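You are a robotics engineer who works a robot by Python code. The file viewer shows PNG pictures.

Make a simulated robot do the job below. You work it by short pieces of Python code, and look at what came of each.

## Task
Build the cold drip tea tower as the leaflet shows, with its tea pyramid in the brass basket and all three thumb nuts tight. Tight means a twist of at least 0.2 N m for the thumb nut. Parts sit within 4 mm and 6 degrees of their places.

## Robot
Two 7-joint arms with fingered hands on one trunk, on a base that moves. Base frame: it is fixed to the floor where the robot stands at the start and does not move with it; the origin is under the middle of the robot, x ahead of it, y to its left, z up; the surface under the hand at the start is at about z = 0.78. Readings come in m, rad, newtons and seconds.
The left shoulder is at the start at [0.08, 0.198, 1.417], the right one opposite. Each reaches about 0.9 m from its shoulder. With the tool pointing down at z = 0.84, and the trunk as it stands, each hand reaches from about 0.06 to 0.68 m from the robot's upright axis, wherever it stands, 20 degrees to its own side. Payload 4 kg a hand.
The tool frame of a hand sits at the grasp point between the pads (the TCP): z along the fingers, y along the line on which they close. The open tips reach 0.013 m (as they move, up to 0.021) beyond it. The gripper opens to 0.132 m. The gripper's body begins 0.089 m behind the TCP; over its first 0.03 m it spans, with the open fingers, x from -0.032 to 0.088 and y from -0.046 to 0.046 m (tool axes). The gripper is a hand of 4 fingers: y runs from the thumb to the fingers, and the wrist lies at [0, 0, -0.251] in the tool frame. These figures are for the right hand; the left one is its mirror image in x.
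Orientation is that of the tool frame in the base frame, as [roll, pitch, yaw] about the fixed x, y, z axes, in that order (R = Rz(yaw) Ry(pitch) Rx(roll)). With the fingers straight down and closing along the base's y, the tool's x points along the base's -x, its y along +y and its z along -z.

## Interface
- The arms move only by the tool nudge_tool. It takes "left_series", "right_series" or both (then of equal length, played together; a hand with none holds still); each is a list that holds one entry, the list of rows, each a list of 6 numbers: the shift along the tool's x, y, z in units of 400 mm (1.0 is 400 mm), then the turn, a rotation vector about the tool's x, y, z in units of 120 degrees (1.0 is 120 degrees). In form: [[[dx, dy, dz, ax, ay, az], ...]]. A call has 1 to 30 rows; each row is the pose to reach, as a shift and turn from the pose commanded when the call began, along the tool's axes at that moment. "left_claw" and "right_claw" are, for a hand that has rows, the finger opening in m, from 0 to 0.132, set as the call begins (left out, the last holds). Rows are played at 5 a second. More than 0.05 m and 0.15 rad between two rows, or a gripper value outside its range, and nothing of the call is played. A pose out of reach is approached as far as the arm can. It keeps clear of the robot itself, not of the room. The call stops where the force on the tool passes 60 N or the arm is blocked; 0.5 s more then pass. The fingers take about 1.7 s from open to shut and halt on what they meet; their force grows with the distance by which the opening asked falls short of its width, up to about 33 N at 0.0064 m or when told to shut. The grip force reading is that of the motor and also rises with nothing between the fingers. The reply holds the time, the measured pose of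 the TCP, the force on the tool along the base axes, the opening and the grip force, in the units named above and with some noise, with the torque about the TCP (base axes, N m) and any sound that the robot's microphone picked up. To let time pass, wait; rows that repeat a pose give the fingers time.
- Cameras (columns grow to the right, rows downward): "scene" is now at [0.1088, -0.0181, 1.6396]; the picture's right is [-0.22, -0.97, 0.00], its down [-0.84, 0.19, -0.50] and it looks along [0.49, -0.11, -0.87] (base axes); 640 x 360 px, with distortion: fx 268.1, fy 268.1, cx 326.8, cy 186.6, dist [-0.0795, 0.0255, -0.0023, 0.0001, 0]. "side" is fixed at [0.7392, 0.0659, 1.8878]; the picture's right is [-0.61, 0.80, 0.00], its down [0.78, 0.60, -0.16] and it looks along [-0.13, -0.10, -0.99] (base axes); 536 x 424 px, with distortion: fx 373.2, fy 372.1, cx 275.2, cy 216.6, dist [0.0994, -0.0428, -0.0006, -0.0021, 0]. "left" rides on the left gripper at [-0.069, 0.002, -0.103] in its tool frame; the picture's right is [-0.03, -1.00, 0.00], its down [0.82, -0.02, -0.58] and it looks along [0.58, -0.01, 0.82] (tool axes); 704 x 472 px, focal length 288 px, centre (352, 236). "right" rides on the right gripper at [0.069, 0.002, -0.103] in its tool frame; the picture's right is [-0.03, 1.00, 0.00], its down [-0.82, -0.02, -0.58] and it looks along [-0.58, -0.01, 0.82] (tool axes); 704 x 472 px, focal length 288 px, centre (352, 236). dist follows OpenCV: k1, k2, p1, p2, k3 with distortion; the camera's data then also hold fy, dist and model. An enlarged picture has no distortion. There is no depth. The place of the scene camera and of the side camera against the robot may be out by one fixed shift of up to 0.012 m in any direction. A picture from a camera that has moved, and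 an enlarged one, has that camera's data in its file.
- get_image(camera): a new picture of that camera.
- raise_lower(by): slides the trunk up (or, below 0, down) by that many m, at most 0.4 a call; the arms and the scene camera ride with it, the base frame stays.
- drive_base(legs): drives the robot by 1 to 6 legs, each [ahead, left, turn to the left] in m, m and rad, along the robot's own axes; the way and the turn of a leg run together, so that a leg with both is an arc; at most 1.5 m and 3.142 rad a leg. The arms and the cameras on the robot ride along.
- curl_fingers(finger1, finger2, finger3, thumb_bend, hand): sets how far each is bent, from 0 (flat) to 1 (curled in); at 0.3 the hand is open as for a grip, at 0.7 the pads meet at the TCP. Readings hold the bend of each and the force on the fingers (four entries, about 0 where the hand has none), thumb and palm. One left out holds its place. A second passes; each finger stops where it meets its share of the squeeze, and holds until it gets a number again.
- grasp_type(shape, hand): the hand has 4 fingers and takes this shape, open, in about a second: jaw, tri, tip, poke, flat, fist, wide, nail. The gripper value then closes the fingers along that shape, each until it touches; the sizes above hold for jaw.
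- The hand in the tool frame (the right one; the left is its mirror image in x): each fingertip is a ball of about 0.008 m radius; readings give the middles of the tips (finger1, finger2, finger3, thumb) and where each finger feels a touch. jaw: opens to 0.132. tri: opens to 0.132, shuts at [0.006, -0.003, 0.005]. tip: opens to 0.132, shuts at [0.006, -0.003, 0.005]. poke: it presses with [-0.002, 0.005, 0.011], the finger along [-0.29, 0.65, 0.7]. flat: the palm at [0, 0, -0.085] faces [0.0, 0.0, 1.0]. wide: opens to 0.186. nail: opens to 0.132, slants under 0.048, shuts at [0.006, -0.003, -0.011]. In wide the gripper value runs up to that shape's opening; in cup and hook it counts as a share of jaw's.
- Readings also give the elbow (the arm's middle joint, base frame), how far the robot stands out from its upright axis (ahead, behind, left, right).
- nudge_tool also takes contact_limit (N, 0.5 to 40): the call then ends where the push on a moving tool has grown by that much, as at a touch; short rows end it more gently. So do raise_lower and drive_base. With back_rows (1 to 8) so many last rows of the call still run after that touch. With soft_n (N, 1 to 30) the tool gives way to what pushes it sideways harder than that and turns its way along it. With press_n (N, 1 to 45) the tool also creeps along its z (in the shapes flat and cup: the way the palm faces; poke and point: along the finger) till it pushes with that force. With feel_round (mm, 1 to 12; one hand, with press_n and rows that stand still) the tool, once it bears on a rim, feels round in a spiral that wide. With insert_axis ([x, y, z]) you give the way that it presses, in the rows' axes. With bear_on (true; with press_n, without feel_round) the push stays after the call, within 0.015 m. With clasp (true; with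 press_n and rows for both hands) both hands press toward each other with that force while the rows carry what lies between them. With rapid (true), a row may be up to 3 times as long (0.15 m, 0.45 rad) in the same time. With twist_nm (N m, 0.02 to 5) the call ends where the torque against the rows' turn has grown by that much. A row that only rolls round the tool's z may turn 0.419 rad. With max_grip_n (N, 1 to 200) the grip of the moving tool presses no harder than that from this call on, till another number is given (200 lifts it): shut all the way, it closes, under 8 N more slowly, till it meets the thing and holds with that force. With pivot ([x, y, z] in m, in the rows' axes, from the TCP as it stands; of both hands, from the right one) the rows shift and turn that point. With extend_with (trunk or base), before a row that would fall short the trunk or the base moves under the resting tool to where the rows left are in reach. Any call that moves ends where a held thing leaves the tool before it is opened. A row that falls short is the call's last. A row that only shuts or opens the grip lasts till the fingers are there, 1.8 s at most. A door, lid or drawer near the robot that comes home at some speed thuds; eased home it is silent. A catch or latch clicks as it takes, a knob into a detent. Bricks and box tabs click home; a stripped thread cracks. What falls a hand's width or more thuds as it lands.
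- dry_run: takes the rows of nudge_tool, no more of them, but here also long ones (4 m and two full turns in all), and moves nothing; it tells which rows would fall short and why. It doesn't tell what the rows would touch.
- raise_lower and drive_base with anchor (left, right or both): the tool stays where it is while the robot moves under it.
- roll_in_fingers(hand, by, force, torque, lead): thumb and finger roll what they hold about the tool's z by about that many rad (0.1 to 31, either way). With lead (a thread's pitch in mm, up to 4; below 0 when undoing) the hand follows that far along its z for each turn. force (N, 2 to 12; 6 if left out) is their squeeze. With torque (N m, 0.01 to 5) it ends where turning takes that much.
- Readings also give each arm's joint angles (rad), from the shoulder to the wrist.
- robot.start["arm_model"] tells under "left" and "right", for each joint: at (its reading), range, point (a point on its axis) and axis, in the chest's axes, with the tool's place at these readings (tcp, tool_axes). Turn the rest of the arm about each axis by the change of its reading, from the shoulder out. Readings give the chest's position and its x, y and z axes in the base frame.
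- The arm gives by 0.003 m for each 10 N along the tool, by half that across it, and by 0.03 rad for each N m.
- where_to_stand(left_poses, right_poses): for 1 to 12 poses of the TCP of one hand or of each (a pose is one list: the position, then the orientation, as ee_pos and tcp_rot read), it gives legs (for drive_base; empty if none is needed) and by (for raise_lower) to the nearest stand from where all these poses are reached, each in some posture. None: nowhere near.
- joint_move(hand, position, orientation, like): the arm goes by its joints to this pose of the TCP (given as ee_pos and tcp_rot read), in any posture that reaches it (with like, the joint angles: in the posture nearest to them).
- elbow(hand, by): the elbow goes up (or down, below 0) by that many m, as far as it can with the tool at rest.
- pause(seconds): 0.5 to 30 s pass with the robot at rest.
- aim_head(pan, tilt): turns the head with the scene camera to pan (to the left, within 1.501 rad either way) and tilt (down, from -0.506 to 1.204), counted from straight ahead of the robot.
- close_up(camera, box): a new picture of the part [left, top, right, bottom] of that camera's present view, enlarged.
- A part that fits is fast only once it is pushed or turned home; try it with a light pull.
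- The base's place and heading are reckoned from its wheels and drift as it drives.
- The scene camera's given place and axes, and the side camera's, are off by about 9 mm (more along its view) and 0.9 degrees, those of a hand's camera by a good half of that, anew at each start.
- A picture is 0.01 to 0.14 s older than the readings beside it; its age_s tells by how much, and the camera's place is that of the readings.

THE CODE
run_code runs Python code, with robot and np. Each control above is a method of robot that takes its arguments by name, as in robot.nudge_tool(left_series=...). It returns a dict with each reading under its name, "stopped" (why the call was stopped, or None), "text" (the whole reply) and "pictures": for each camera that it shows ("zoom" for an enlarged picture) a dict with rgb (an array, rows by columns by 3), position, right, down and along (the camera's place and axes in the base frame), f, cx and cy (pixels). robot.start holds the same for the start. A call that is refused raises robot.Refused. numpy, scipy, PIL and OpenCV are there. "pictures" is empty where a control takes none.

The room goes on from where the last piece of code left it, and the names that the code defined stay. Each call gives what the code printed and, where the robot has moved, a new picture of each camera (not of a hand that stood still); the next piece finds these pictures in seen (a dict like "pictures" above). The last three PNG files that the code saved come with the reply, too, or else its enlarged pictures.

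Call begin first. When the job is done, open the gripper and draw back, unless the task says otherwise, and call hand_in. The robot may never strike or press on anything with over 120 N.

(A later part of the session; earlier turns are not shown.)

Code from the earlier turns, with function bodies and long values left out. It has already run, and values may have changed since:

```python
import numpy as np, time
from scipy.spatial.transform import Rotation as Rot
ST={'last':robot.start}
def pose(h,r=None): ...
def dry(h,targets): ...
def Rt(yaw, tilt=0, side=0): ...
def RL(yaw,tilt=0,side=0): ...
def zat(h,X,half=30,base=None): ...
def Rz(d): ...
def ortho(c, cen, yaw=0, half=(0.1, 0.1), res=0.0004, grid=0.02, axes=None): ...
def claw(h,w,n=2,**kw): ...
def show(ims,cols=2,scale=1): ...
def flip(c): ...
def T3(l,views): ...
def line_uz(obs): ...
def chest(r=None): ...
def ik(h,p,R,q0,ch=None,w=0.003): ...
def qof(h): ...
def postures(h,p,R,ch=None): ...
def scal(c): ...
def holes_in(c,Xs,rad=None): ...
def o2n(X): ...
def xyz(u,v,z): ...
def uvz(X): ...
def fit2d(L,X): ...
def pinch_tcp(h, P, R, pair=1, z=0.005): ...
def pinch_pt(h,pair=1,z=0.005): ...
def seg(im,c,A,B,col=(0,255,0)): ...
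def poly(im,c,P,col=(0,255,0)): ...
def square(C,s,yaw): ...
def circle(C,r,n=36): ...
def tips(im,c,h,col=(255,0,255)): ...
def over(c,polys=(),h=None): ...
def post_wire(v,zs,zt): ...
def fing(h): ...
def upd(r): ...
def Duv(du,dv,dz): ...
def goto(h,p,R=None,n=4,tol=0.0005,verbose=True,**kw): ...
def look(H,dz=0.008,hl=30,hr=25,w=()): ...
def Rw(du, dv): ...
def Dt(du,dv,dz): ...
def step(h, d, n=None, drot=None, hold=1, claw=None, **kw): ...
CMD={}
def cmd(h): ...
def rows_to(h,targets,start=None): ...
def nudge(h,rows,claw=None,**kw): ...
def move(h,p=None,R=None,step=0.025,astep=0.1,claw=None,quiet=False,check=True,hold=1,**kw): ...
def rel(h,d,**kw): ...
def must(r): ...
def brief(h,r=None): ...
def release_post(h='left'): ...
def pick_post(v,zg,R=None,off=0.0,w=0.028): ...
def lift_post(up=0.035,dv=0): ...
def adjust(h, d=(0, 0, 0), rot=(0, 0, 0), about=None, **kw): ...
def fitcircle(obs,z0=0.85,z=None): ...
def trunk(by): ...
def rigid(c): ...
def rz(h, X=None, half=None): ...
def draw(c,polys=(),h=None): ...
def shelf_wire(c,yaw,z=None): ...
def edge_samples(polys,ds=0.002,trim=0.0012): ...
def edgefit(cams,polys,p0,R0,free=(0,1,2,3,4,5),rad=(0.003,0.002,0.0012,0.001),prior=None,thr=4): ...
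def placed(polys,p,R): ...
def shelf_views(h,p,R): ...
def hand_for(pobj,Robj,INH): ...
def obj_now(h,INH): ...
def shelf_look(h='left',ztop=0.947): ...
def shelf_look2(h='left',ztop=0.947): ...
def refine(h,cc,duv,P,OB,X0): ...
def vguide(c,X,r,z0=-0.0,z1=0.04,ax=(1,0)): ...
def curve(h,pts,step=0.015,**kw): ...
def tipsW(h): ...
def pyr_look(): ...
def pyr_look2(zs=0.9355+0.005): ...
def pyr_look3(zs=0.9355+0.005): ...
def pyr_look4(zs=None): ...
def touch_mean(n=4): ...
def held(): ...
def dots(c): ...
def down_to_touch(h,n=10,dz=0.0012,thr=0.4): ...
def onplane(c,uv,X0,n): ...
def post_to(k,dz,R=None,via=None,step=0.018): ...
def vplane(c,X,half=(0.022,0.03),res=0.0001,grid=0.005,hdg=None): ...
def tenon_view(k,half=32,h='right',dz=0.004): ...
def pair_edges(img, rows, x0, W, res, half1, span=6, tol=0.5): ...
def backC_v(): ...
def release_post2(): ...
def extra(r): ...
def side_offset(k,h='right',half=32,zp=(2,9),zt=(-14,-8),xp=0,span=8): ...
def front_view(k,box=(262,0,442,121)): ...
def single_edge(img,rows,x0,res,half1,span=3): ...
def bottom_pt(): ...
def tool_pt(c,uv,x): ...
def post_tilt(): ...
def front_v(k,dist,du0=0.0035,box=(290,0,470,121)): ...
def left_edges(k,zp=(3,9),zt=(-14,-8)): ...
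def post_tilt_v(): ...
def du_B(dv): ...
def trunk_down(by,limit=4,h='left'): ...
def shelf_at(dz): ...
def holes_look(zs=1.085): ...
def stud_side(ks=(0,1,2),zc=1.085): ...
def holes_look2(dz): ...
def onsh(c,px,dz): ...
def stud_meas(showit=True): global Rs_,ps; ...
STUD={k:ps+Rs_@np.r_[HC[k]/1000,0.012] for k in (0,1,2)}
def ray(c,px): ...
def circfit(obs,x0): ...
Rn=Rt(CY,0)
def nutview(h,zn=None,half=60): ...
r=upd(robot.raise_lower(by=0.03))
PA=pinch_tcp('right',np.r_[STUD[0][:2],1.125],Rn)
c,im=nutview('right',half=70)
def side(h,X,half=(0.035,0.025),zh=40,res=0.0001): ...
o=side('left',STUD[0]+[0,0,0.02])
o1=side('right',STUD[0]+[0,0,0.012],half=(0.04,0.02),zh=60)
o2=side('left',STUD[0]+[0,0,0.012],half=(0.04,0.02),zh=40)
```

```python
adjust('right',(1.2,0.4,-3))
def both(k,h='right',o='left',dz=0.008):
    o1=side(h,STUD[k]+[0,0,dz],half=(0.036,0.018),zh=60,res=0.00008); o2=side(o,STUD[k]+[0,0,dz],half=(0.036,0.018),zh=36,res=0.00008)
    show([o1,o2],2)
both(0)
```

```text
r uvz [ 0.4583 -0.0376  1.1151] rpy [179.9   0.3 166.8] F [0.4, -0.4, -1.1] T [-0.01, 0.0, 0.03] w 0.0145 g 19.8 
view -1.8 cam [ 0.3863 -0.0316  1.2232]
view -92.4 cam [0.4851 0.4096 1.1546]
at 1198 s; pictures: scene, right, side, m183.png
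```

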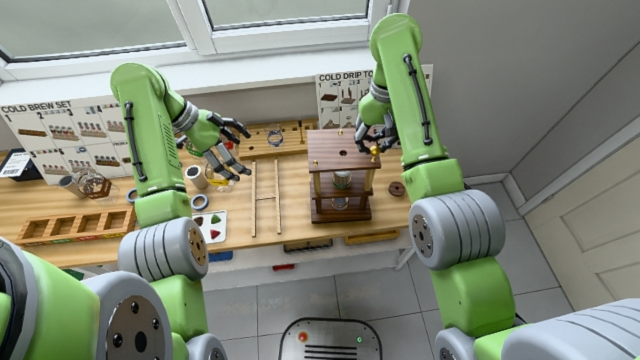

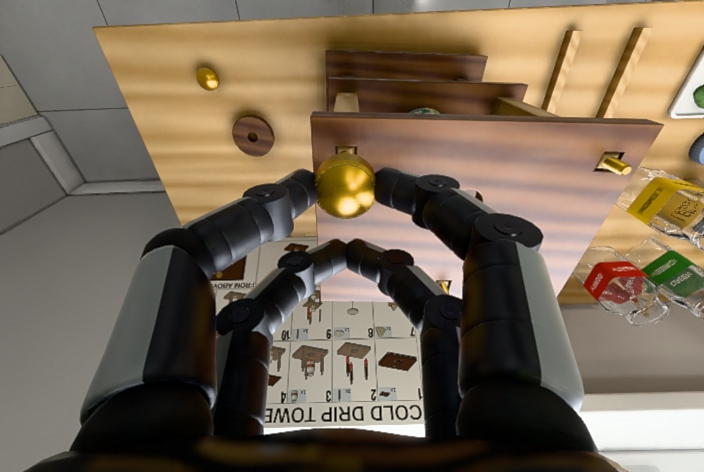

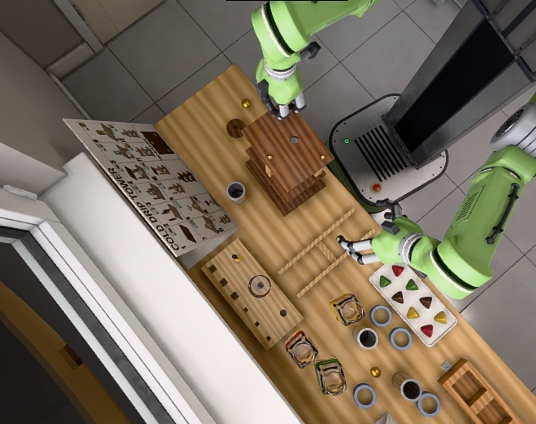

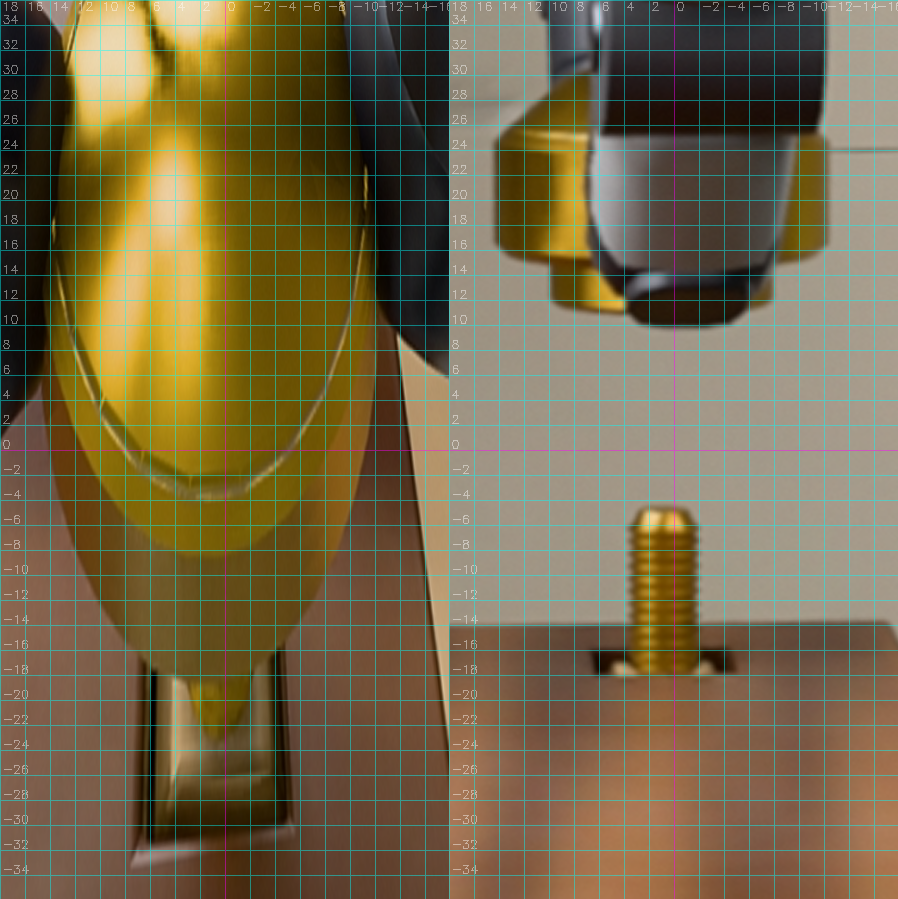

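```python
trunk_down(0.021,2.5,'right'); fing('right')
r=upd(robot.pause(seconds=0.6)); print(r['right_mean force'])
both(0)
```

```text
trunk: went down 20.8 mm None [-0.0244, 0.1492, 1.3764]
r uvz [ 0.4587 -0.0376  1.0943] rpy [179.9   0.3 166.8] F [0.6, 0.1, -0.7] T [-0.03, -0.04, -0.04] w 0.0145 g 20.4 
   w 0.0145 g 20.4 ff [16.4, 0.0, 0.0, 0.1, 16.4, 0.0] tips [[0.0183, 0.0179, 0.0035], [-0.0174, 0.0045, 0.0035], [-0.0179, -0.0053, 0.0033], [0.0179, -0.0173, 0.0052]] [('right_touch', [[0.0163, 0.0144, 0.0037], None, None, [0.0194, -0.0117, 0.0051]])]
[0.53, -0.07, -0.78]
view -0.6 cam [ 0.3853 -0.0326  1.2017]
view -92.4 cam [0.485  0.4096 1.1332]
at 1201 s; pictures: scene, right, left, side, m184.png
```

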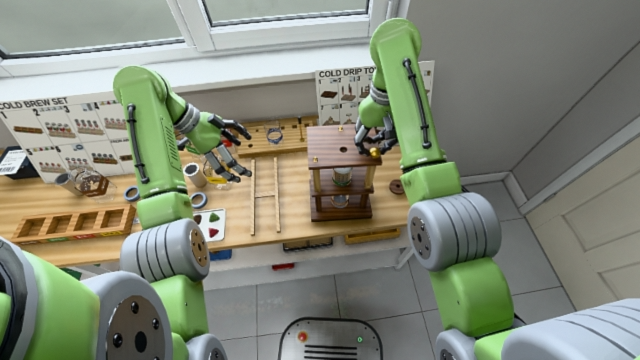

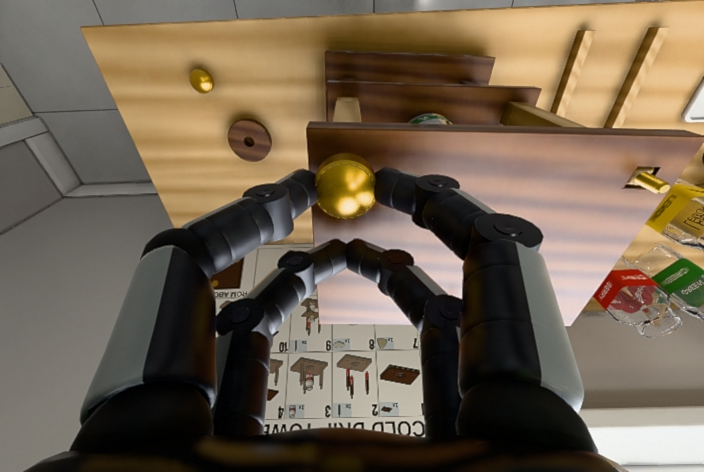

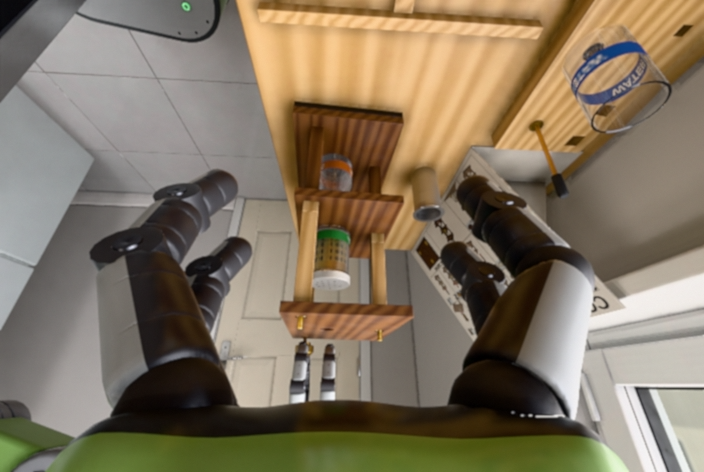

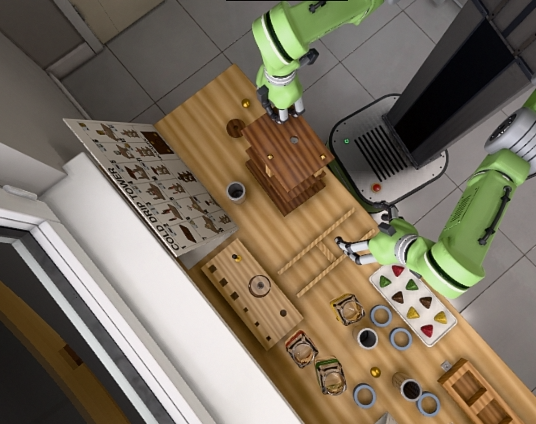

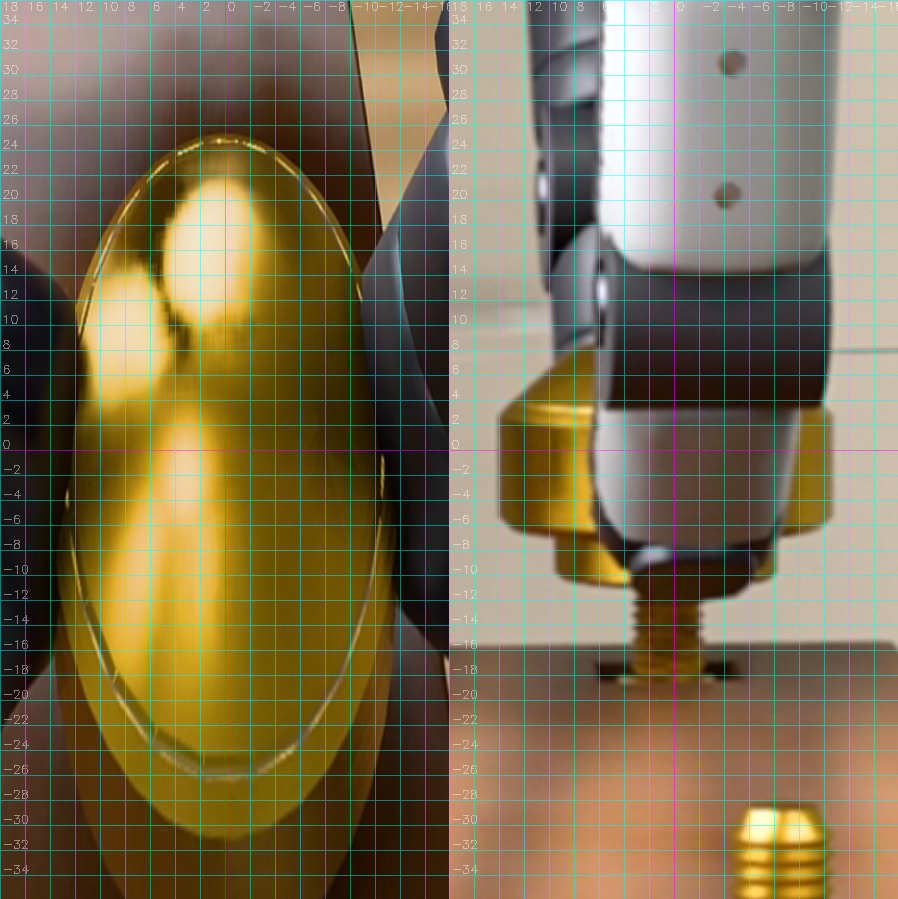

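```python
trunk_down(0.005,2.5,'right'); fing('right')
r=upd(robot.pause(seconds=0.6)); print(r['right_mean force'])
o2=side('left',STUD[0]+[0,0,0.0],half=(0.022,0.022),zh=30,res=0.00007); show([o2],1)
```

```text
trunk: went down 5.2 mm None [-0.0247, 0.1494, 1.3701]
r uvz [ 0.4585 -0.0366  1.089 ] rpy [179.9   0.3 166.8] F [0.7, 0.4, 1.5] T [-0.02, 0.01, -0.01] w 0.0146 g 19.8 
   w 0.0146 g 19.8 ff [17.0, 0.1, 0.0, 0.0, 16.9, 0.0] tips [[0.0183, 0.0179, 0.0035], [-0.0174, 0.0045, 0.0035], [-0.0179, -0.0053, 0.0033], [0.0179, -0.0173, 0.0052]] [('right_touch', [[0.017, 0.0142, 0.0045], None, None, [0.0193, -0.0123, 0.0063]])]
[0.09, 0.11, 1.38]
view -92.3 cam [0.4844 0.4093 1.1278]
at 1202 s; pictures: scene, right, left, side, m185.png
```

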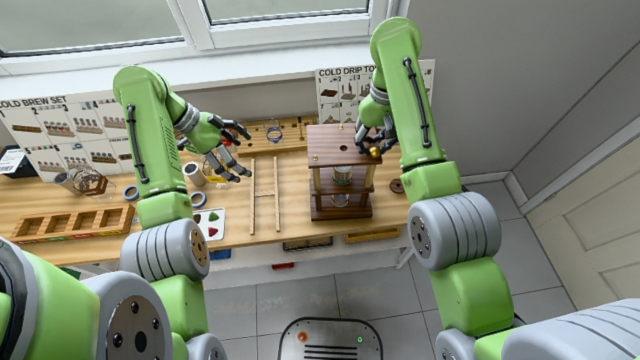

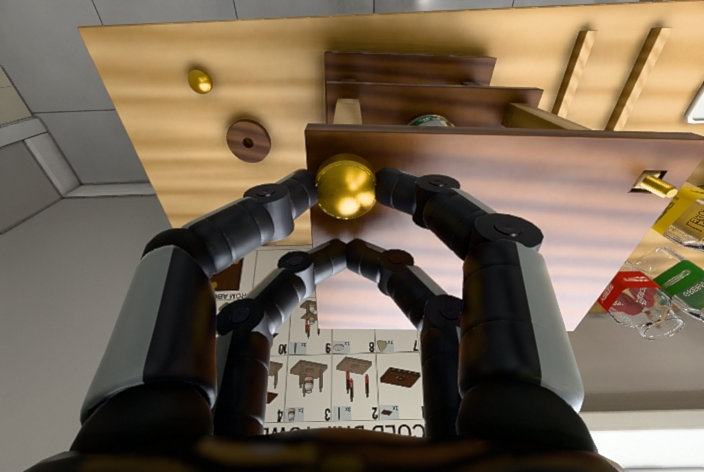

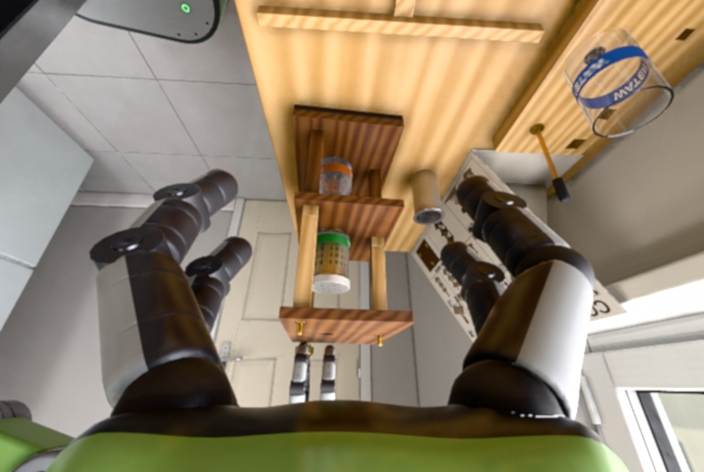

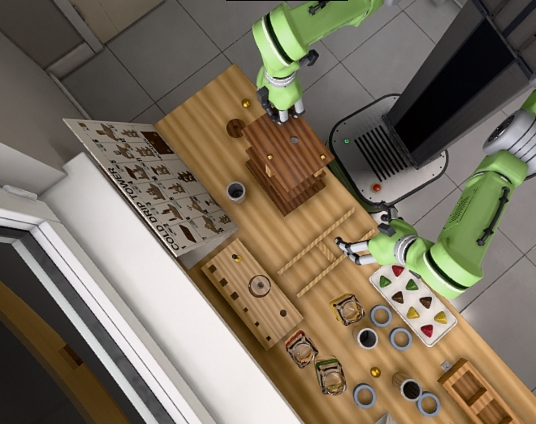

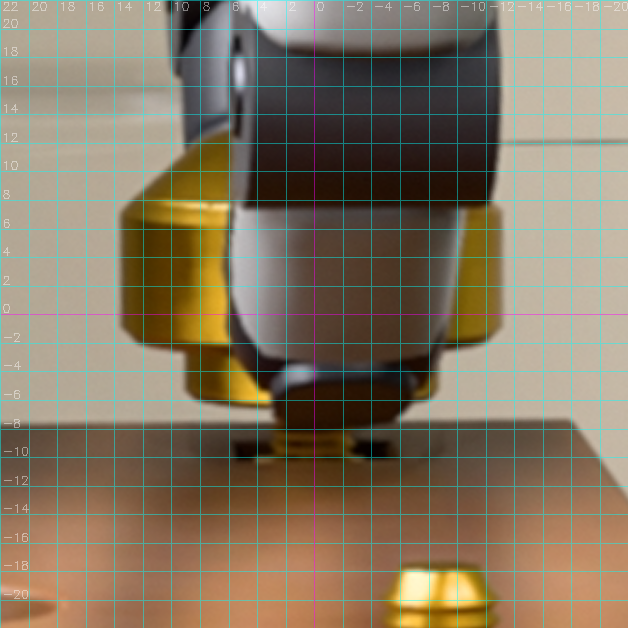

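```python
print(ST['last']["right joints allow a turn about the tool's z of"], ST['last']['right_joint angles'])
def PIV(h): return np.array([0.0182 if h=='right' else -0.0182,0.0008,0.005])
def turn(h,ang,dz=0.0,astep=0.14,hold=1,C=None,**kw):
    # clockwise seen from above for ang>0, about the vertical through the pinch point (or C)
    p,R=cmd(h); C=p+R@PIV(h) if C is None else C; n=int(np.ceil(abs(ang)/astep)); W=[]
    for i in range(1,n+1):
        Q=Rz(-np.degrees(ang*i/n)); W.append((C+Q@(p-C)+[0,0,dz*i/n],Q@R))
    W+=[W[-1]]*hold
    r=nudge(h,rows_to(h,W),**kw); extra(r); return r
def nutF(h):
    r=upd(robot.pause(seconds=0.5)); F=np.array(r[h+'_mean force']); T=np.array(r[h+'_ft_torque']); p,R=pose(h); Tn=T-np.cross(R@PIV(h),F)
    print('  pinch at',uvz(p+R@PIV(h)),'F',F,'T',T,'T about nut %.3f'%Tn[2],'ff',r[h+'_finger forces'],'j7',r[h+'_joint angles'][6]); return F,Tn
nutF('right')
r=turn('right',1.4,-0.0002,twist_nm=0.15); print(r['stopped']); nutF('right')
o2=side('left',STUD[0]+[0,0,0.0],half=(0.022,0.022),zh=30,res=0.00007); c,im=nutview('right',half=70); show([im,o2],2)
```

```text
[3.491, -2.793] [-0.241, 0.07, 1.548, 0.382, 1.112, -2.653, -0.386]
  pinch at [ 0.44   -0.0357  1.0837] F [ 0.71 -0.17  2.24] T [0.06 0.04 0.03] T about nut 0.031 ff [17.8, 0.1, 0.0, 0.1, 17.9, 0.0] j7 -0.386
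None
  pinch at [ 0.4403 -0.0363  1.0842] F [-0.71  0.03  2.  ] T [ 0.02 -0.02 -0.01] T about nut -0.023 ff [18.0, 0.0, 0.0, 0.0, 18.5, 0.0] j7 1.002
view -92.3 cam [0.4844 0.4093 1.1278]
at 1206 s; pictures: scene, right, side, m186.png
```

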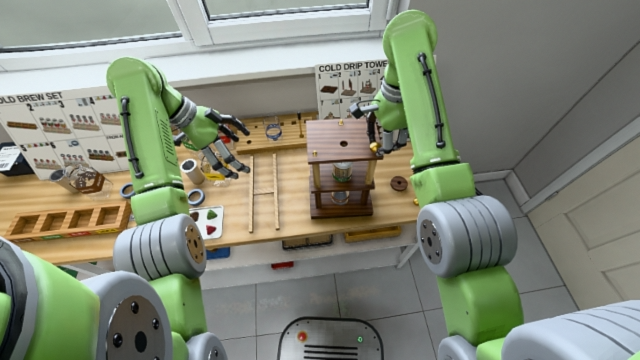

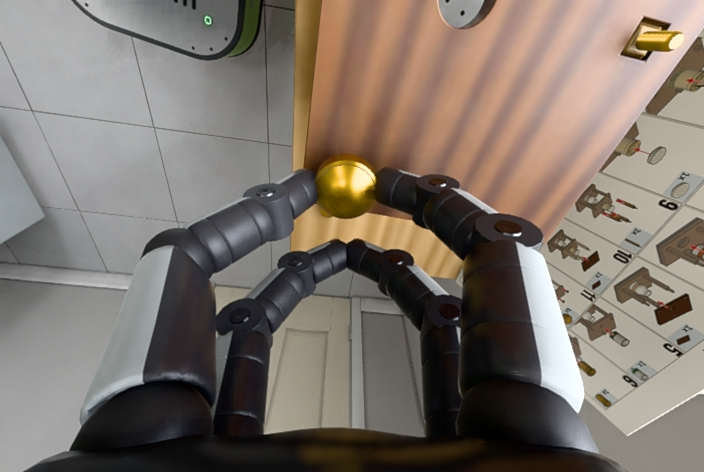

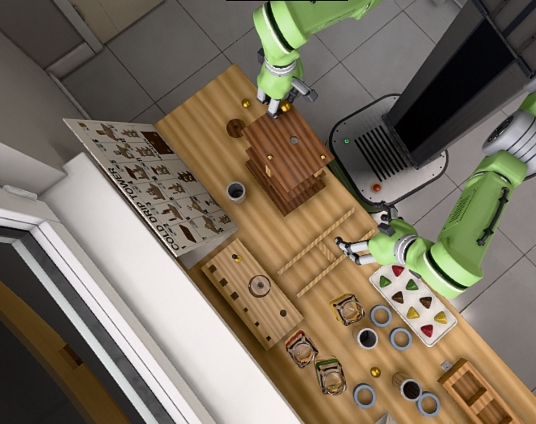

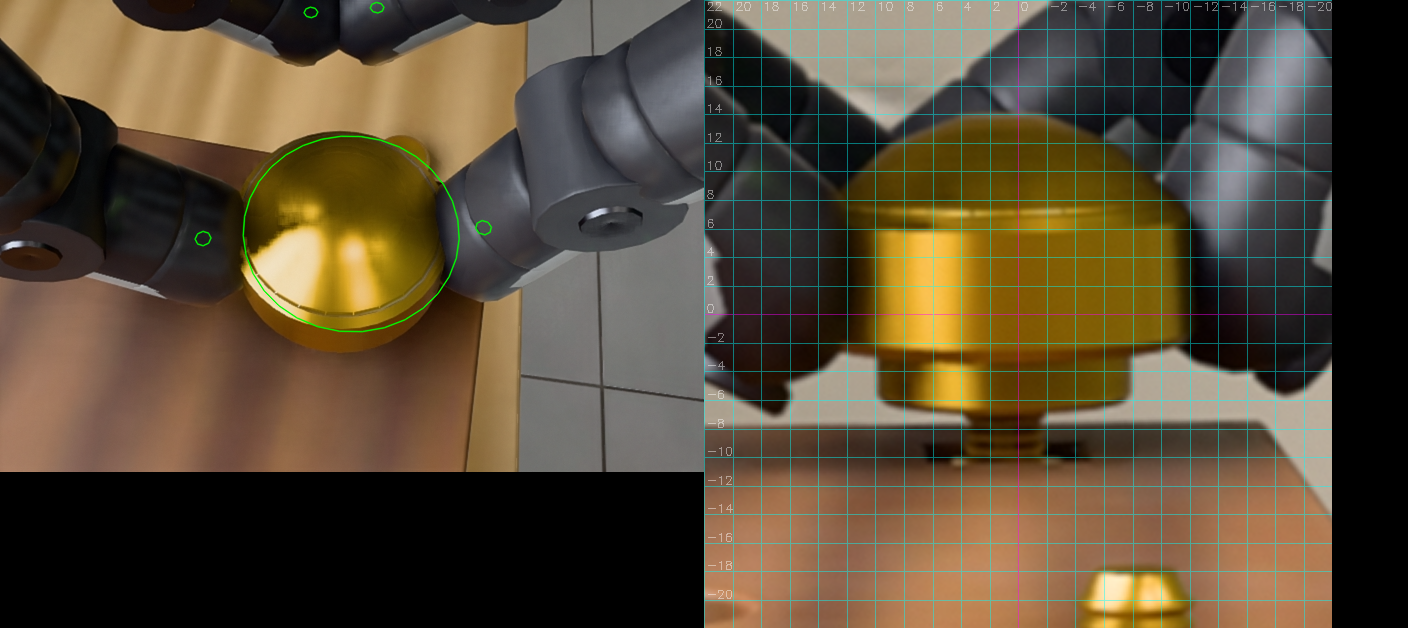

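```python
p,R=cmd('right'); CA=p+R@PIV('right'); print(uvz(CA))
r=turn('right',1.75,-0.0003,twist_nm=0.15); print(r['stopped']); nutF('right')
claw('right',0.044,4); fing('right')
o1=side('left',STUD[0]+[0,0,0.0],half=(0.022,0.022),zh=30,res=0.00007)
r=turn('right',-2.7,0.004,hold=0,C=CA); print(r['stopped'],r['right_joint angles'])
r=turn('right',-2.7,-0.0025,hold=2,C=CA); print(r['stopped'],r['right_joint angles']); nutF('right')
o2=side('left',STUD[0]+[0,0,0.0],half=(0.022,0.022),zh=30,res=0.00007); c,im=nutview('right',half=70); show([o1,o2,im],2)
```

```text
[ 0.4401 -0.0359  1.0837]
  >> right hand out of reach, approached as far as the arm can: row 9 (row 9: joint 3, 6 at its end (1 is at the shoulder); short by 0.004 m and 0.14 rad)
None
  pinch at [ 0.4414 -0.0362  1.0841] F [-0.63 -0.46  3.84] T [ 0.06 -0.08  0.02] T about nut 0.023 ff [18.4, 0.1, 0.1, 0.0, 18.7, 0.0] j7 2.229
   w 0.0446 g 0.0 ff [0.0, 0.0, 0.1, 0.0, 0.0, 0.0] tips [[0.0177, 0.0299, 0.005], [-0.0177, 0.0305, 0.0062], [-0.0181, -0.029, 0.0047], [0.0178, -0.0296, 0.005]] []
view -92.3 cam [0.4844 0.4093 1.1278]
None [-0.257, 0.129, 1.494, 0.433, 1.309, -2.882, -0.391]
  >> right hand out of reach, approached as far as the arm can: row 19 (row 19: joint 3, 6 at its end (1 is at the shoulder); short by 0.003 m and 0.07 rad)
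None [-0.269, -0.093, 1.662, 0.504, 1.309, -2.882, -2.876]
  pinch at [ 0.4417 -0.0366  1.0806] F [-0.23 -0.33  0.13] T [-0.02 -0.03  0.01] T about nut 0.017 ff [0.1, 0.0, 0.0, 0.1, 0.0, 0.0] j7 -2.875
view -92.3 cam [0.4844 0.4093 1.1278]
at 1221 s; pictures: scene, right, side, m187.png
```

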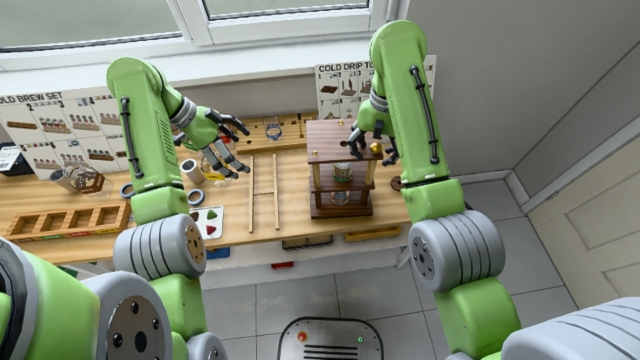

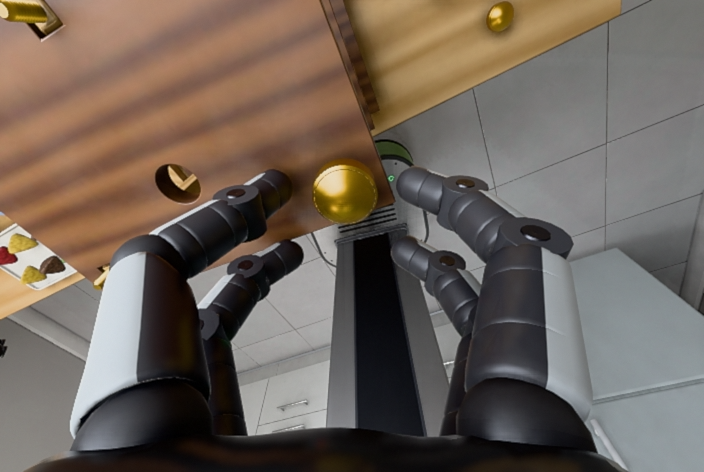

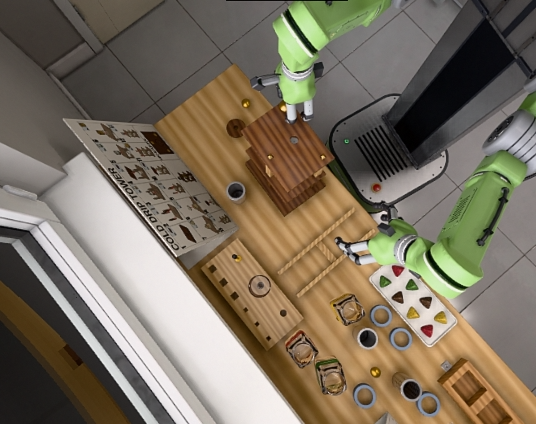

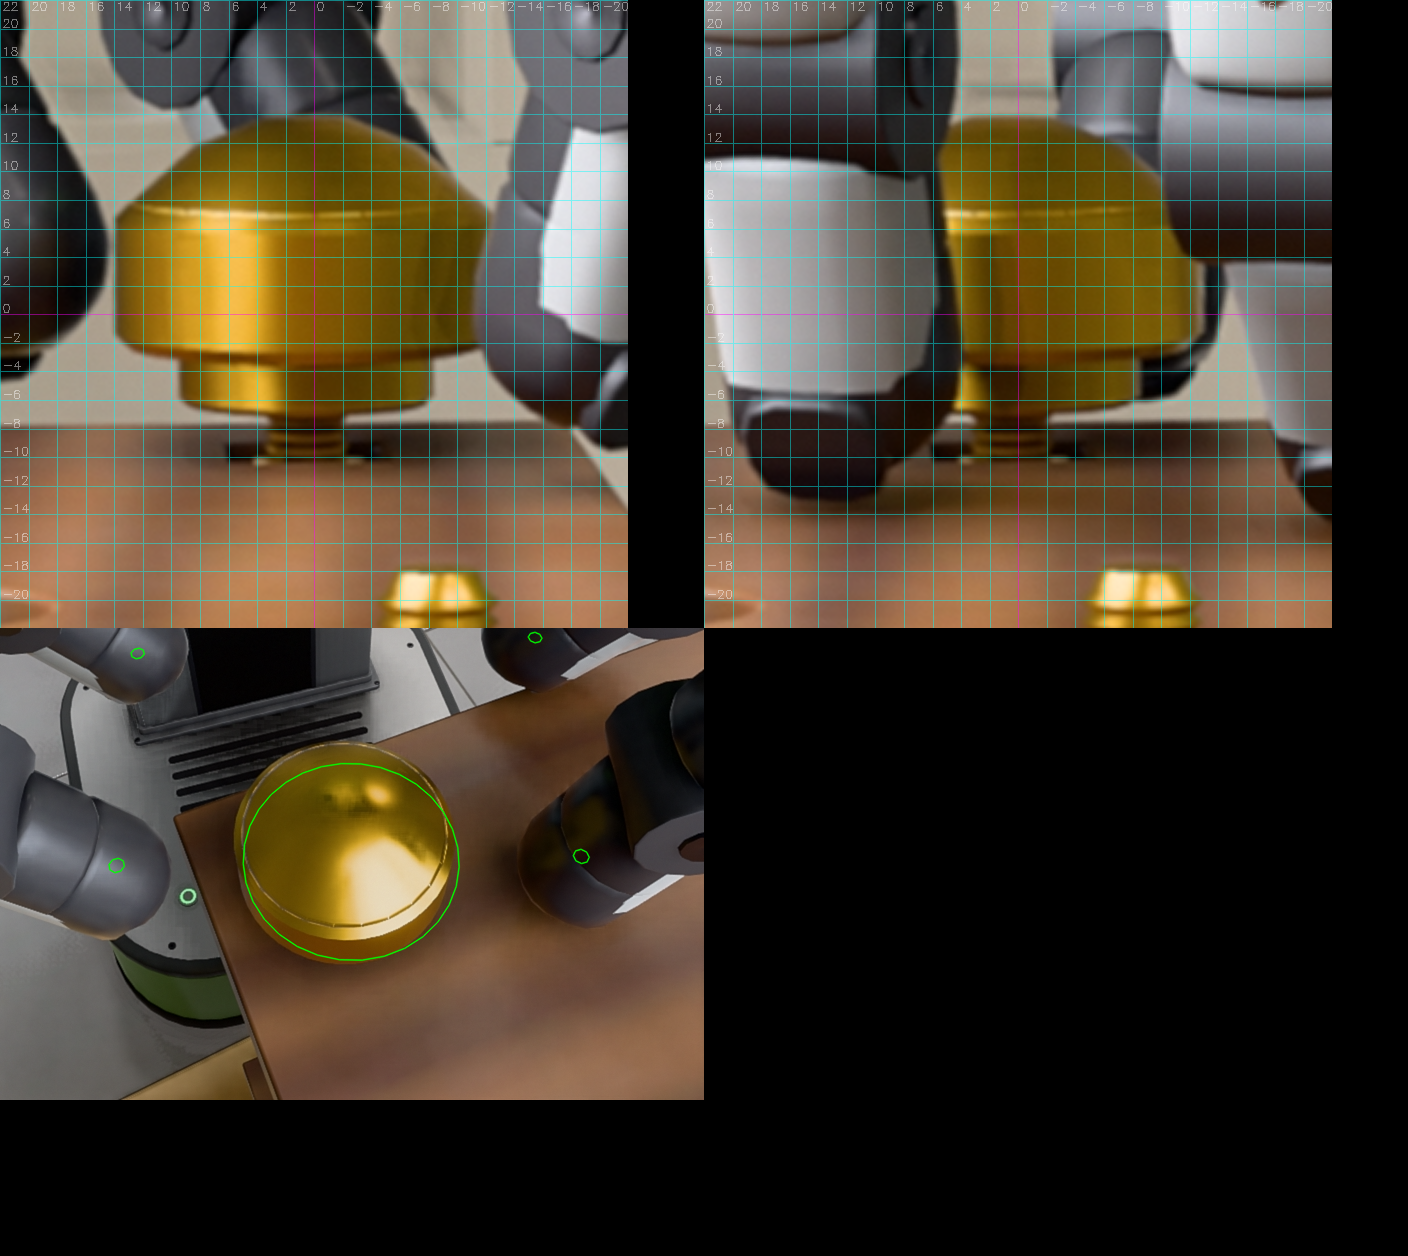

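```python
print(ST['last']['chest position'],ST['last']['trunk travel left (down, up)'])
r=upd(robot.raise_lower(by=0.012)); CMD.clear(); brief('right')
up=ST['last']['trunk travel left (down, up)'][1]; print(up)
trunk(up-0.003); brief('right'); print(ST['last']['right_joint angles'],ST['last']['trunk travel left (down, up)'])
p,R=cmd('right'); 
def ring(h,C,angs,z):
    p,R=cmd(h); y=np.degrees(np.arctan2(R[1,1],R[0,1]))-90; R0=Rt(y,0) if h=='right' else RL(y,0)
    R0=R0 if Rot.from_matrix(R0.T@R).magnitude()<1 else R0@np.diag([-1.,-1,1])
    return [(np.r_[C[:2],z]-Rz(-np.degrees(a))@R0@PIV(h),Rz(-np.degrees(a))@R0) for a in angs]
print(dry('right',ring('right',CA,np.arange(0.2,5.7,0.3),1.085)))
```

```text
[-0.0243, 0.1498, 1.3542] [-0.764, 0.076]
r uvz [ 0.4243 -0.0272  1.0972] rpy [180.   -0.5 -37.2] F [-0.4, 0.3, -0.3] T [-0.02, -0.01, 0.0] w 0.0446 g 0.1 
0.064
  >> right hand out of reach, approached as far as the arm can: row 1
trunk None [-0.0235, 0.1502, 1.3676]
r uvz [ 0.4251 -0.0287  1.0983] rpy [180.   -0.5 -37.2] F [0.8, -0.5, -0.3] T [0.02, -0.02, 0.0] w 0.0446 g 0.2 
[-0.269, -0.098, 1.672, 0.485, 1.255, -2.826, -2.929] [-0.778, 0.062]
right hand would fall short: row 11, 12, 13, 14, 15, 16, 17, 18, 19 (row 11: joint 6, 7 at its end (1 is at the shoulder); short by 0.004 m and 3.002 rad; another posture of the arm reaches the last pose; with extend_with the robot looks for a place from which the rows are in reach)
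at 1223 s; pictures: scene, right, left, side
```

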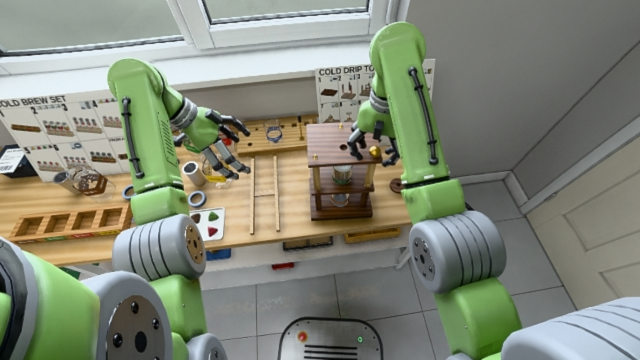

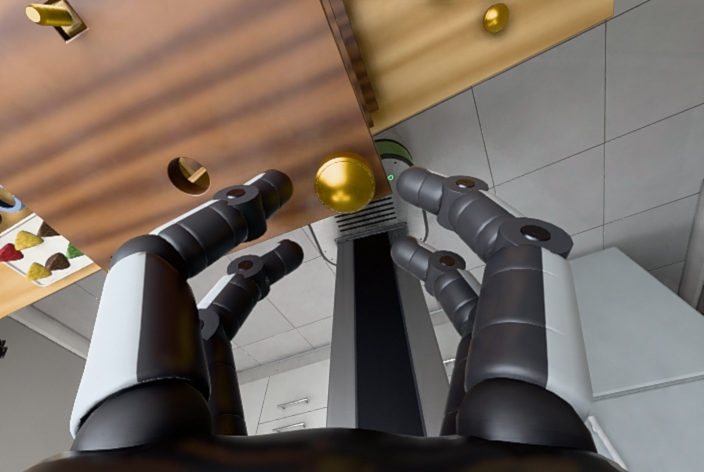

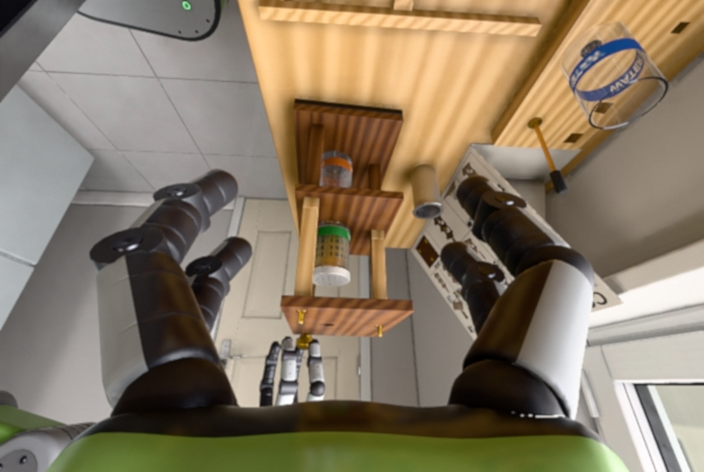

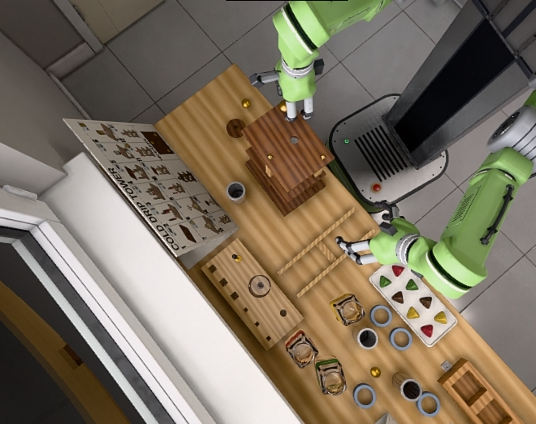

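```python
r=upd(robot.raise_lower(by=0.06)); CMD.clear(); print(r['chest position'])
p,R=ring('right',CA,[0.35],1.105)[0]
move('right',p,R,step=0.01,check=False); print(ST['last']['right_joint angles'],ST['last']['chest position'])
print(dry('right',ring('right',CA,np.arange(0.0,3.0,0.3),1.085)))
print(dry('right',[ring('right',CA,[a],1.085)[0] for a in (0,)]))
rel('left',[0,0,-0.06])
print(ST['last']['chest position'])
```

```text
[-0.0234, 0.149, 1.4253]
r uvz [ 0.4282 -0.024   1.1126] rpy [179.8   0.1 -57.3] F [-0.4, 0.6, 1.0] T [0.0, -0.04, 0.01] w 0.0446 g 0.1 
[-0.279, -0.119, 1.56, 0.567, 1.143, -2.695, -2.683] [-0.0229, 0.15, 1.4202]
every row is in reach
every row is in reach
l uvz [0.4883 0.2893 1.0732] rpy [ 179.9  -28.2 -100.7] F [0.7, -0.2, -0.1] T [0.0, 0.02, -0.03] w 0.098 g 0.1 
[-0.0244, 0.1486, 1.4138]
at 1228 s; pictures: scene, right, side
```

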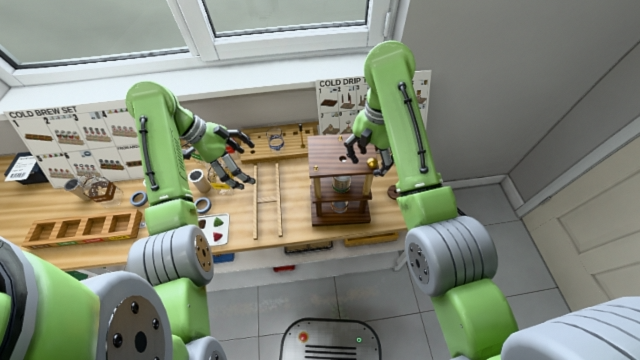

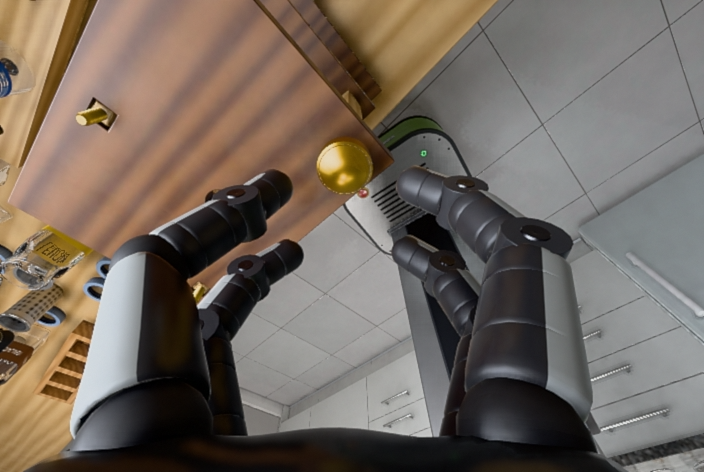

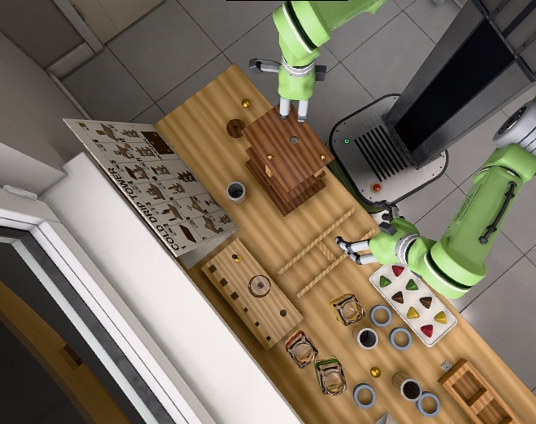

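```python
def nut_down(h,C,zp):
    p,R=ring(h,C,[0],zp)[0]; move(h,p,R,step=0.006,check=False,hold=2,quiet=True)
def grip(h,n=20):
    claw(h,0.0,6,max_grip_n=n); return nutF(h)
nut_down('right',CA,1.083)
c,im=nutview('right',half=70)
grip('right'); fing('right')
r=turn('right',2.4,-0.0004,twist_nm=0.15,C=CA); print(r['stopped']); nutF('right')
if not r['stopped']:
    r=turn('right',2.4,-0.0004,twist_nm=0.15,C=CA); print(r['stopped']); nutF('right')
print(ST['last']['chest position'],ST['last']['right_joint angles'])
o2=side('left',STUD[0]+[0,0,0.0],half=(0.022,0.022),zh=30,res=0.00007); c,im2=nutview('right',half=70); show([im,im2,o2],2)
```

```text
pinch at [ 0.4397 -0.0368  1.0825] F [0.16 0.38 0.54] T [0.   0.04 0.03] T about nut 0.024 ff [17.4, 0.0, 0.0, 0.0, 17.6, 0.1] j7 -2.723
   w 0.0139 g 19.9 ff [17.4, 0.0, 0.0, 0.0, 17.6, 0.1] tips [[0.0183, 0.0187, 0.0047], [-0.0187, 0.0018, 0.005], [-0.018, -0.0072, 0.0043], [0.0179, -0.017, 0.0043]] [('right_touch', [[0.018, 0.0129, 0.0047], None, None, [0.0196, -0.0122, 0.0044]])]
None
  pinch at [ 0.4413 -0.0337  1.0839] F [-0.2   0.48 -0.15] T [-0.02 -0.02  0.05] T about nut 0.057 ff [17.9, 0.0, 0.0, 0.0, 17.7, 0.0] j7 -0.625
None
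  pinch at [ 0.4407 -0.0375  1.0832] F [0.07 0.27 0.26] T [-0.04  0.02  0.05] T about nut 0.046 ff [17.7, 0.1, 0.0, 0.0, 17.9, 0.0] j7 1.899
[-0.024, 0.1493, 1.407] [-0.223, -0.173, 1.686, 0.415, 0.981, -2.501, 1.899]
view -92.4 cam [0.4848 0.4076 1.138 ]
at 1241 s; pictures: scene, right, side, m188.png
```

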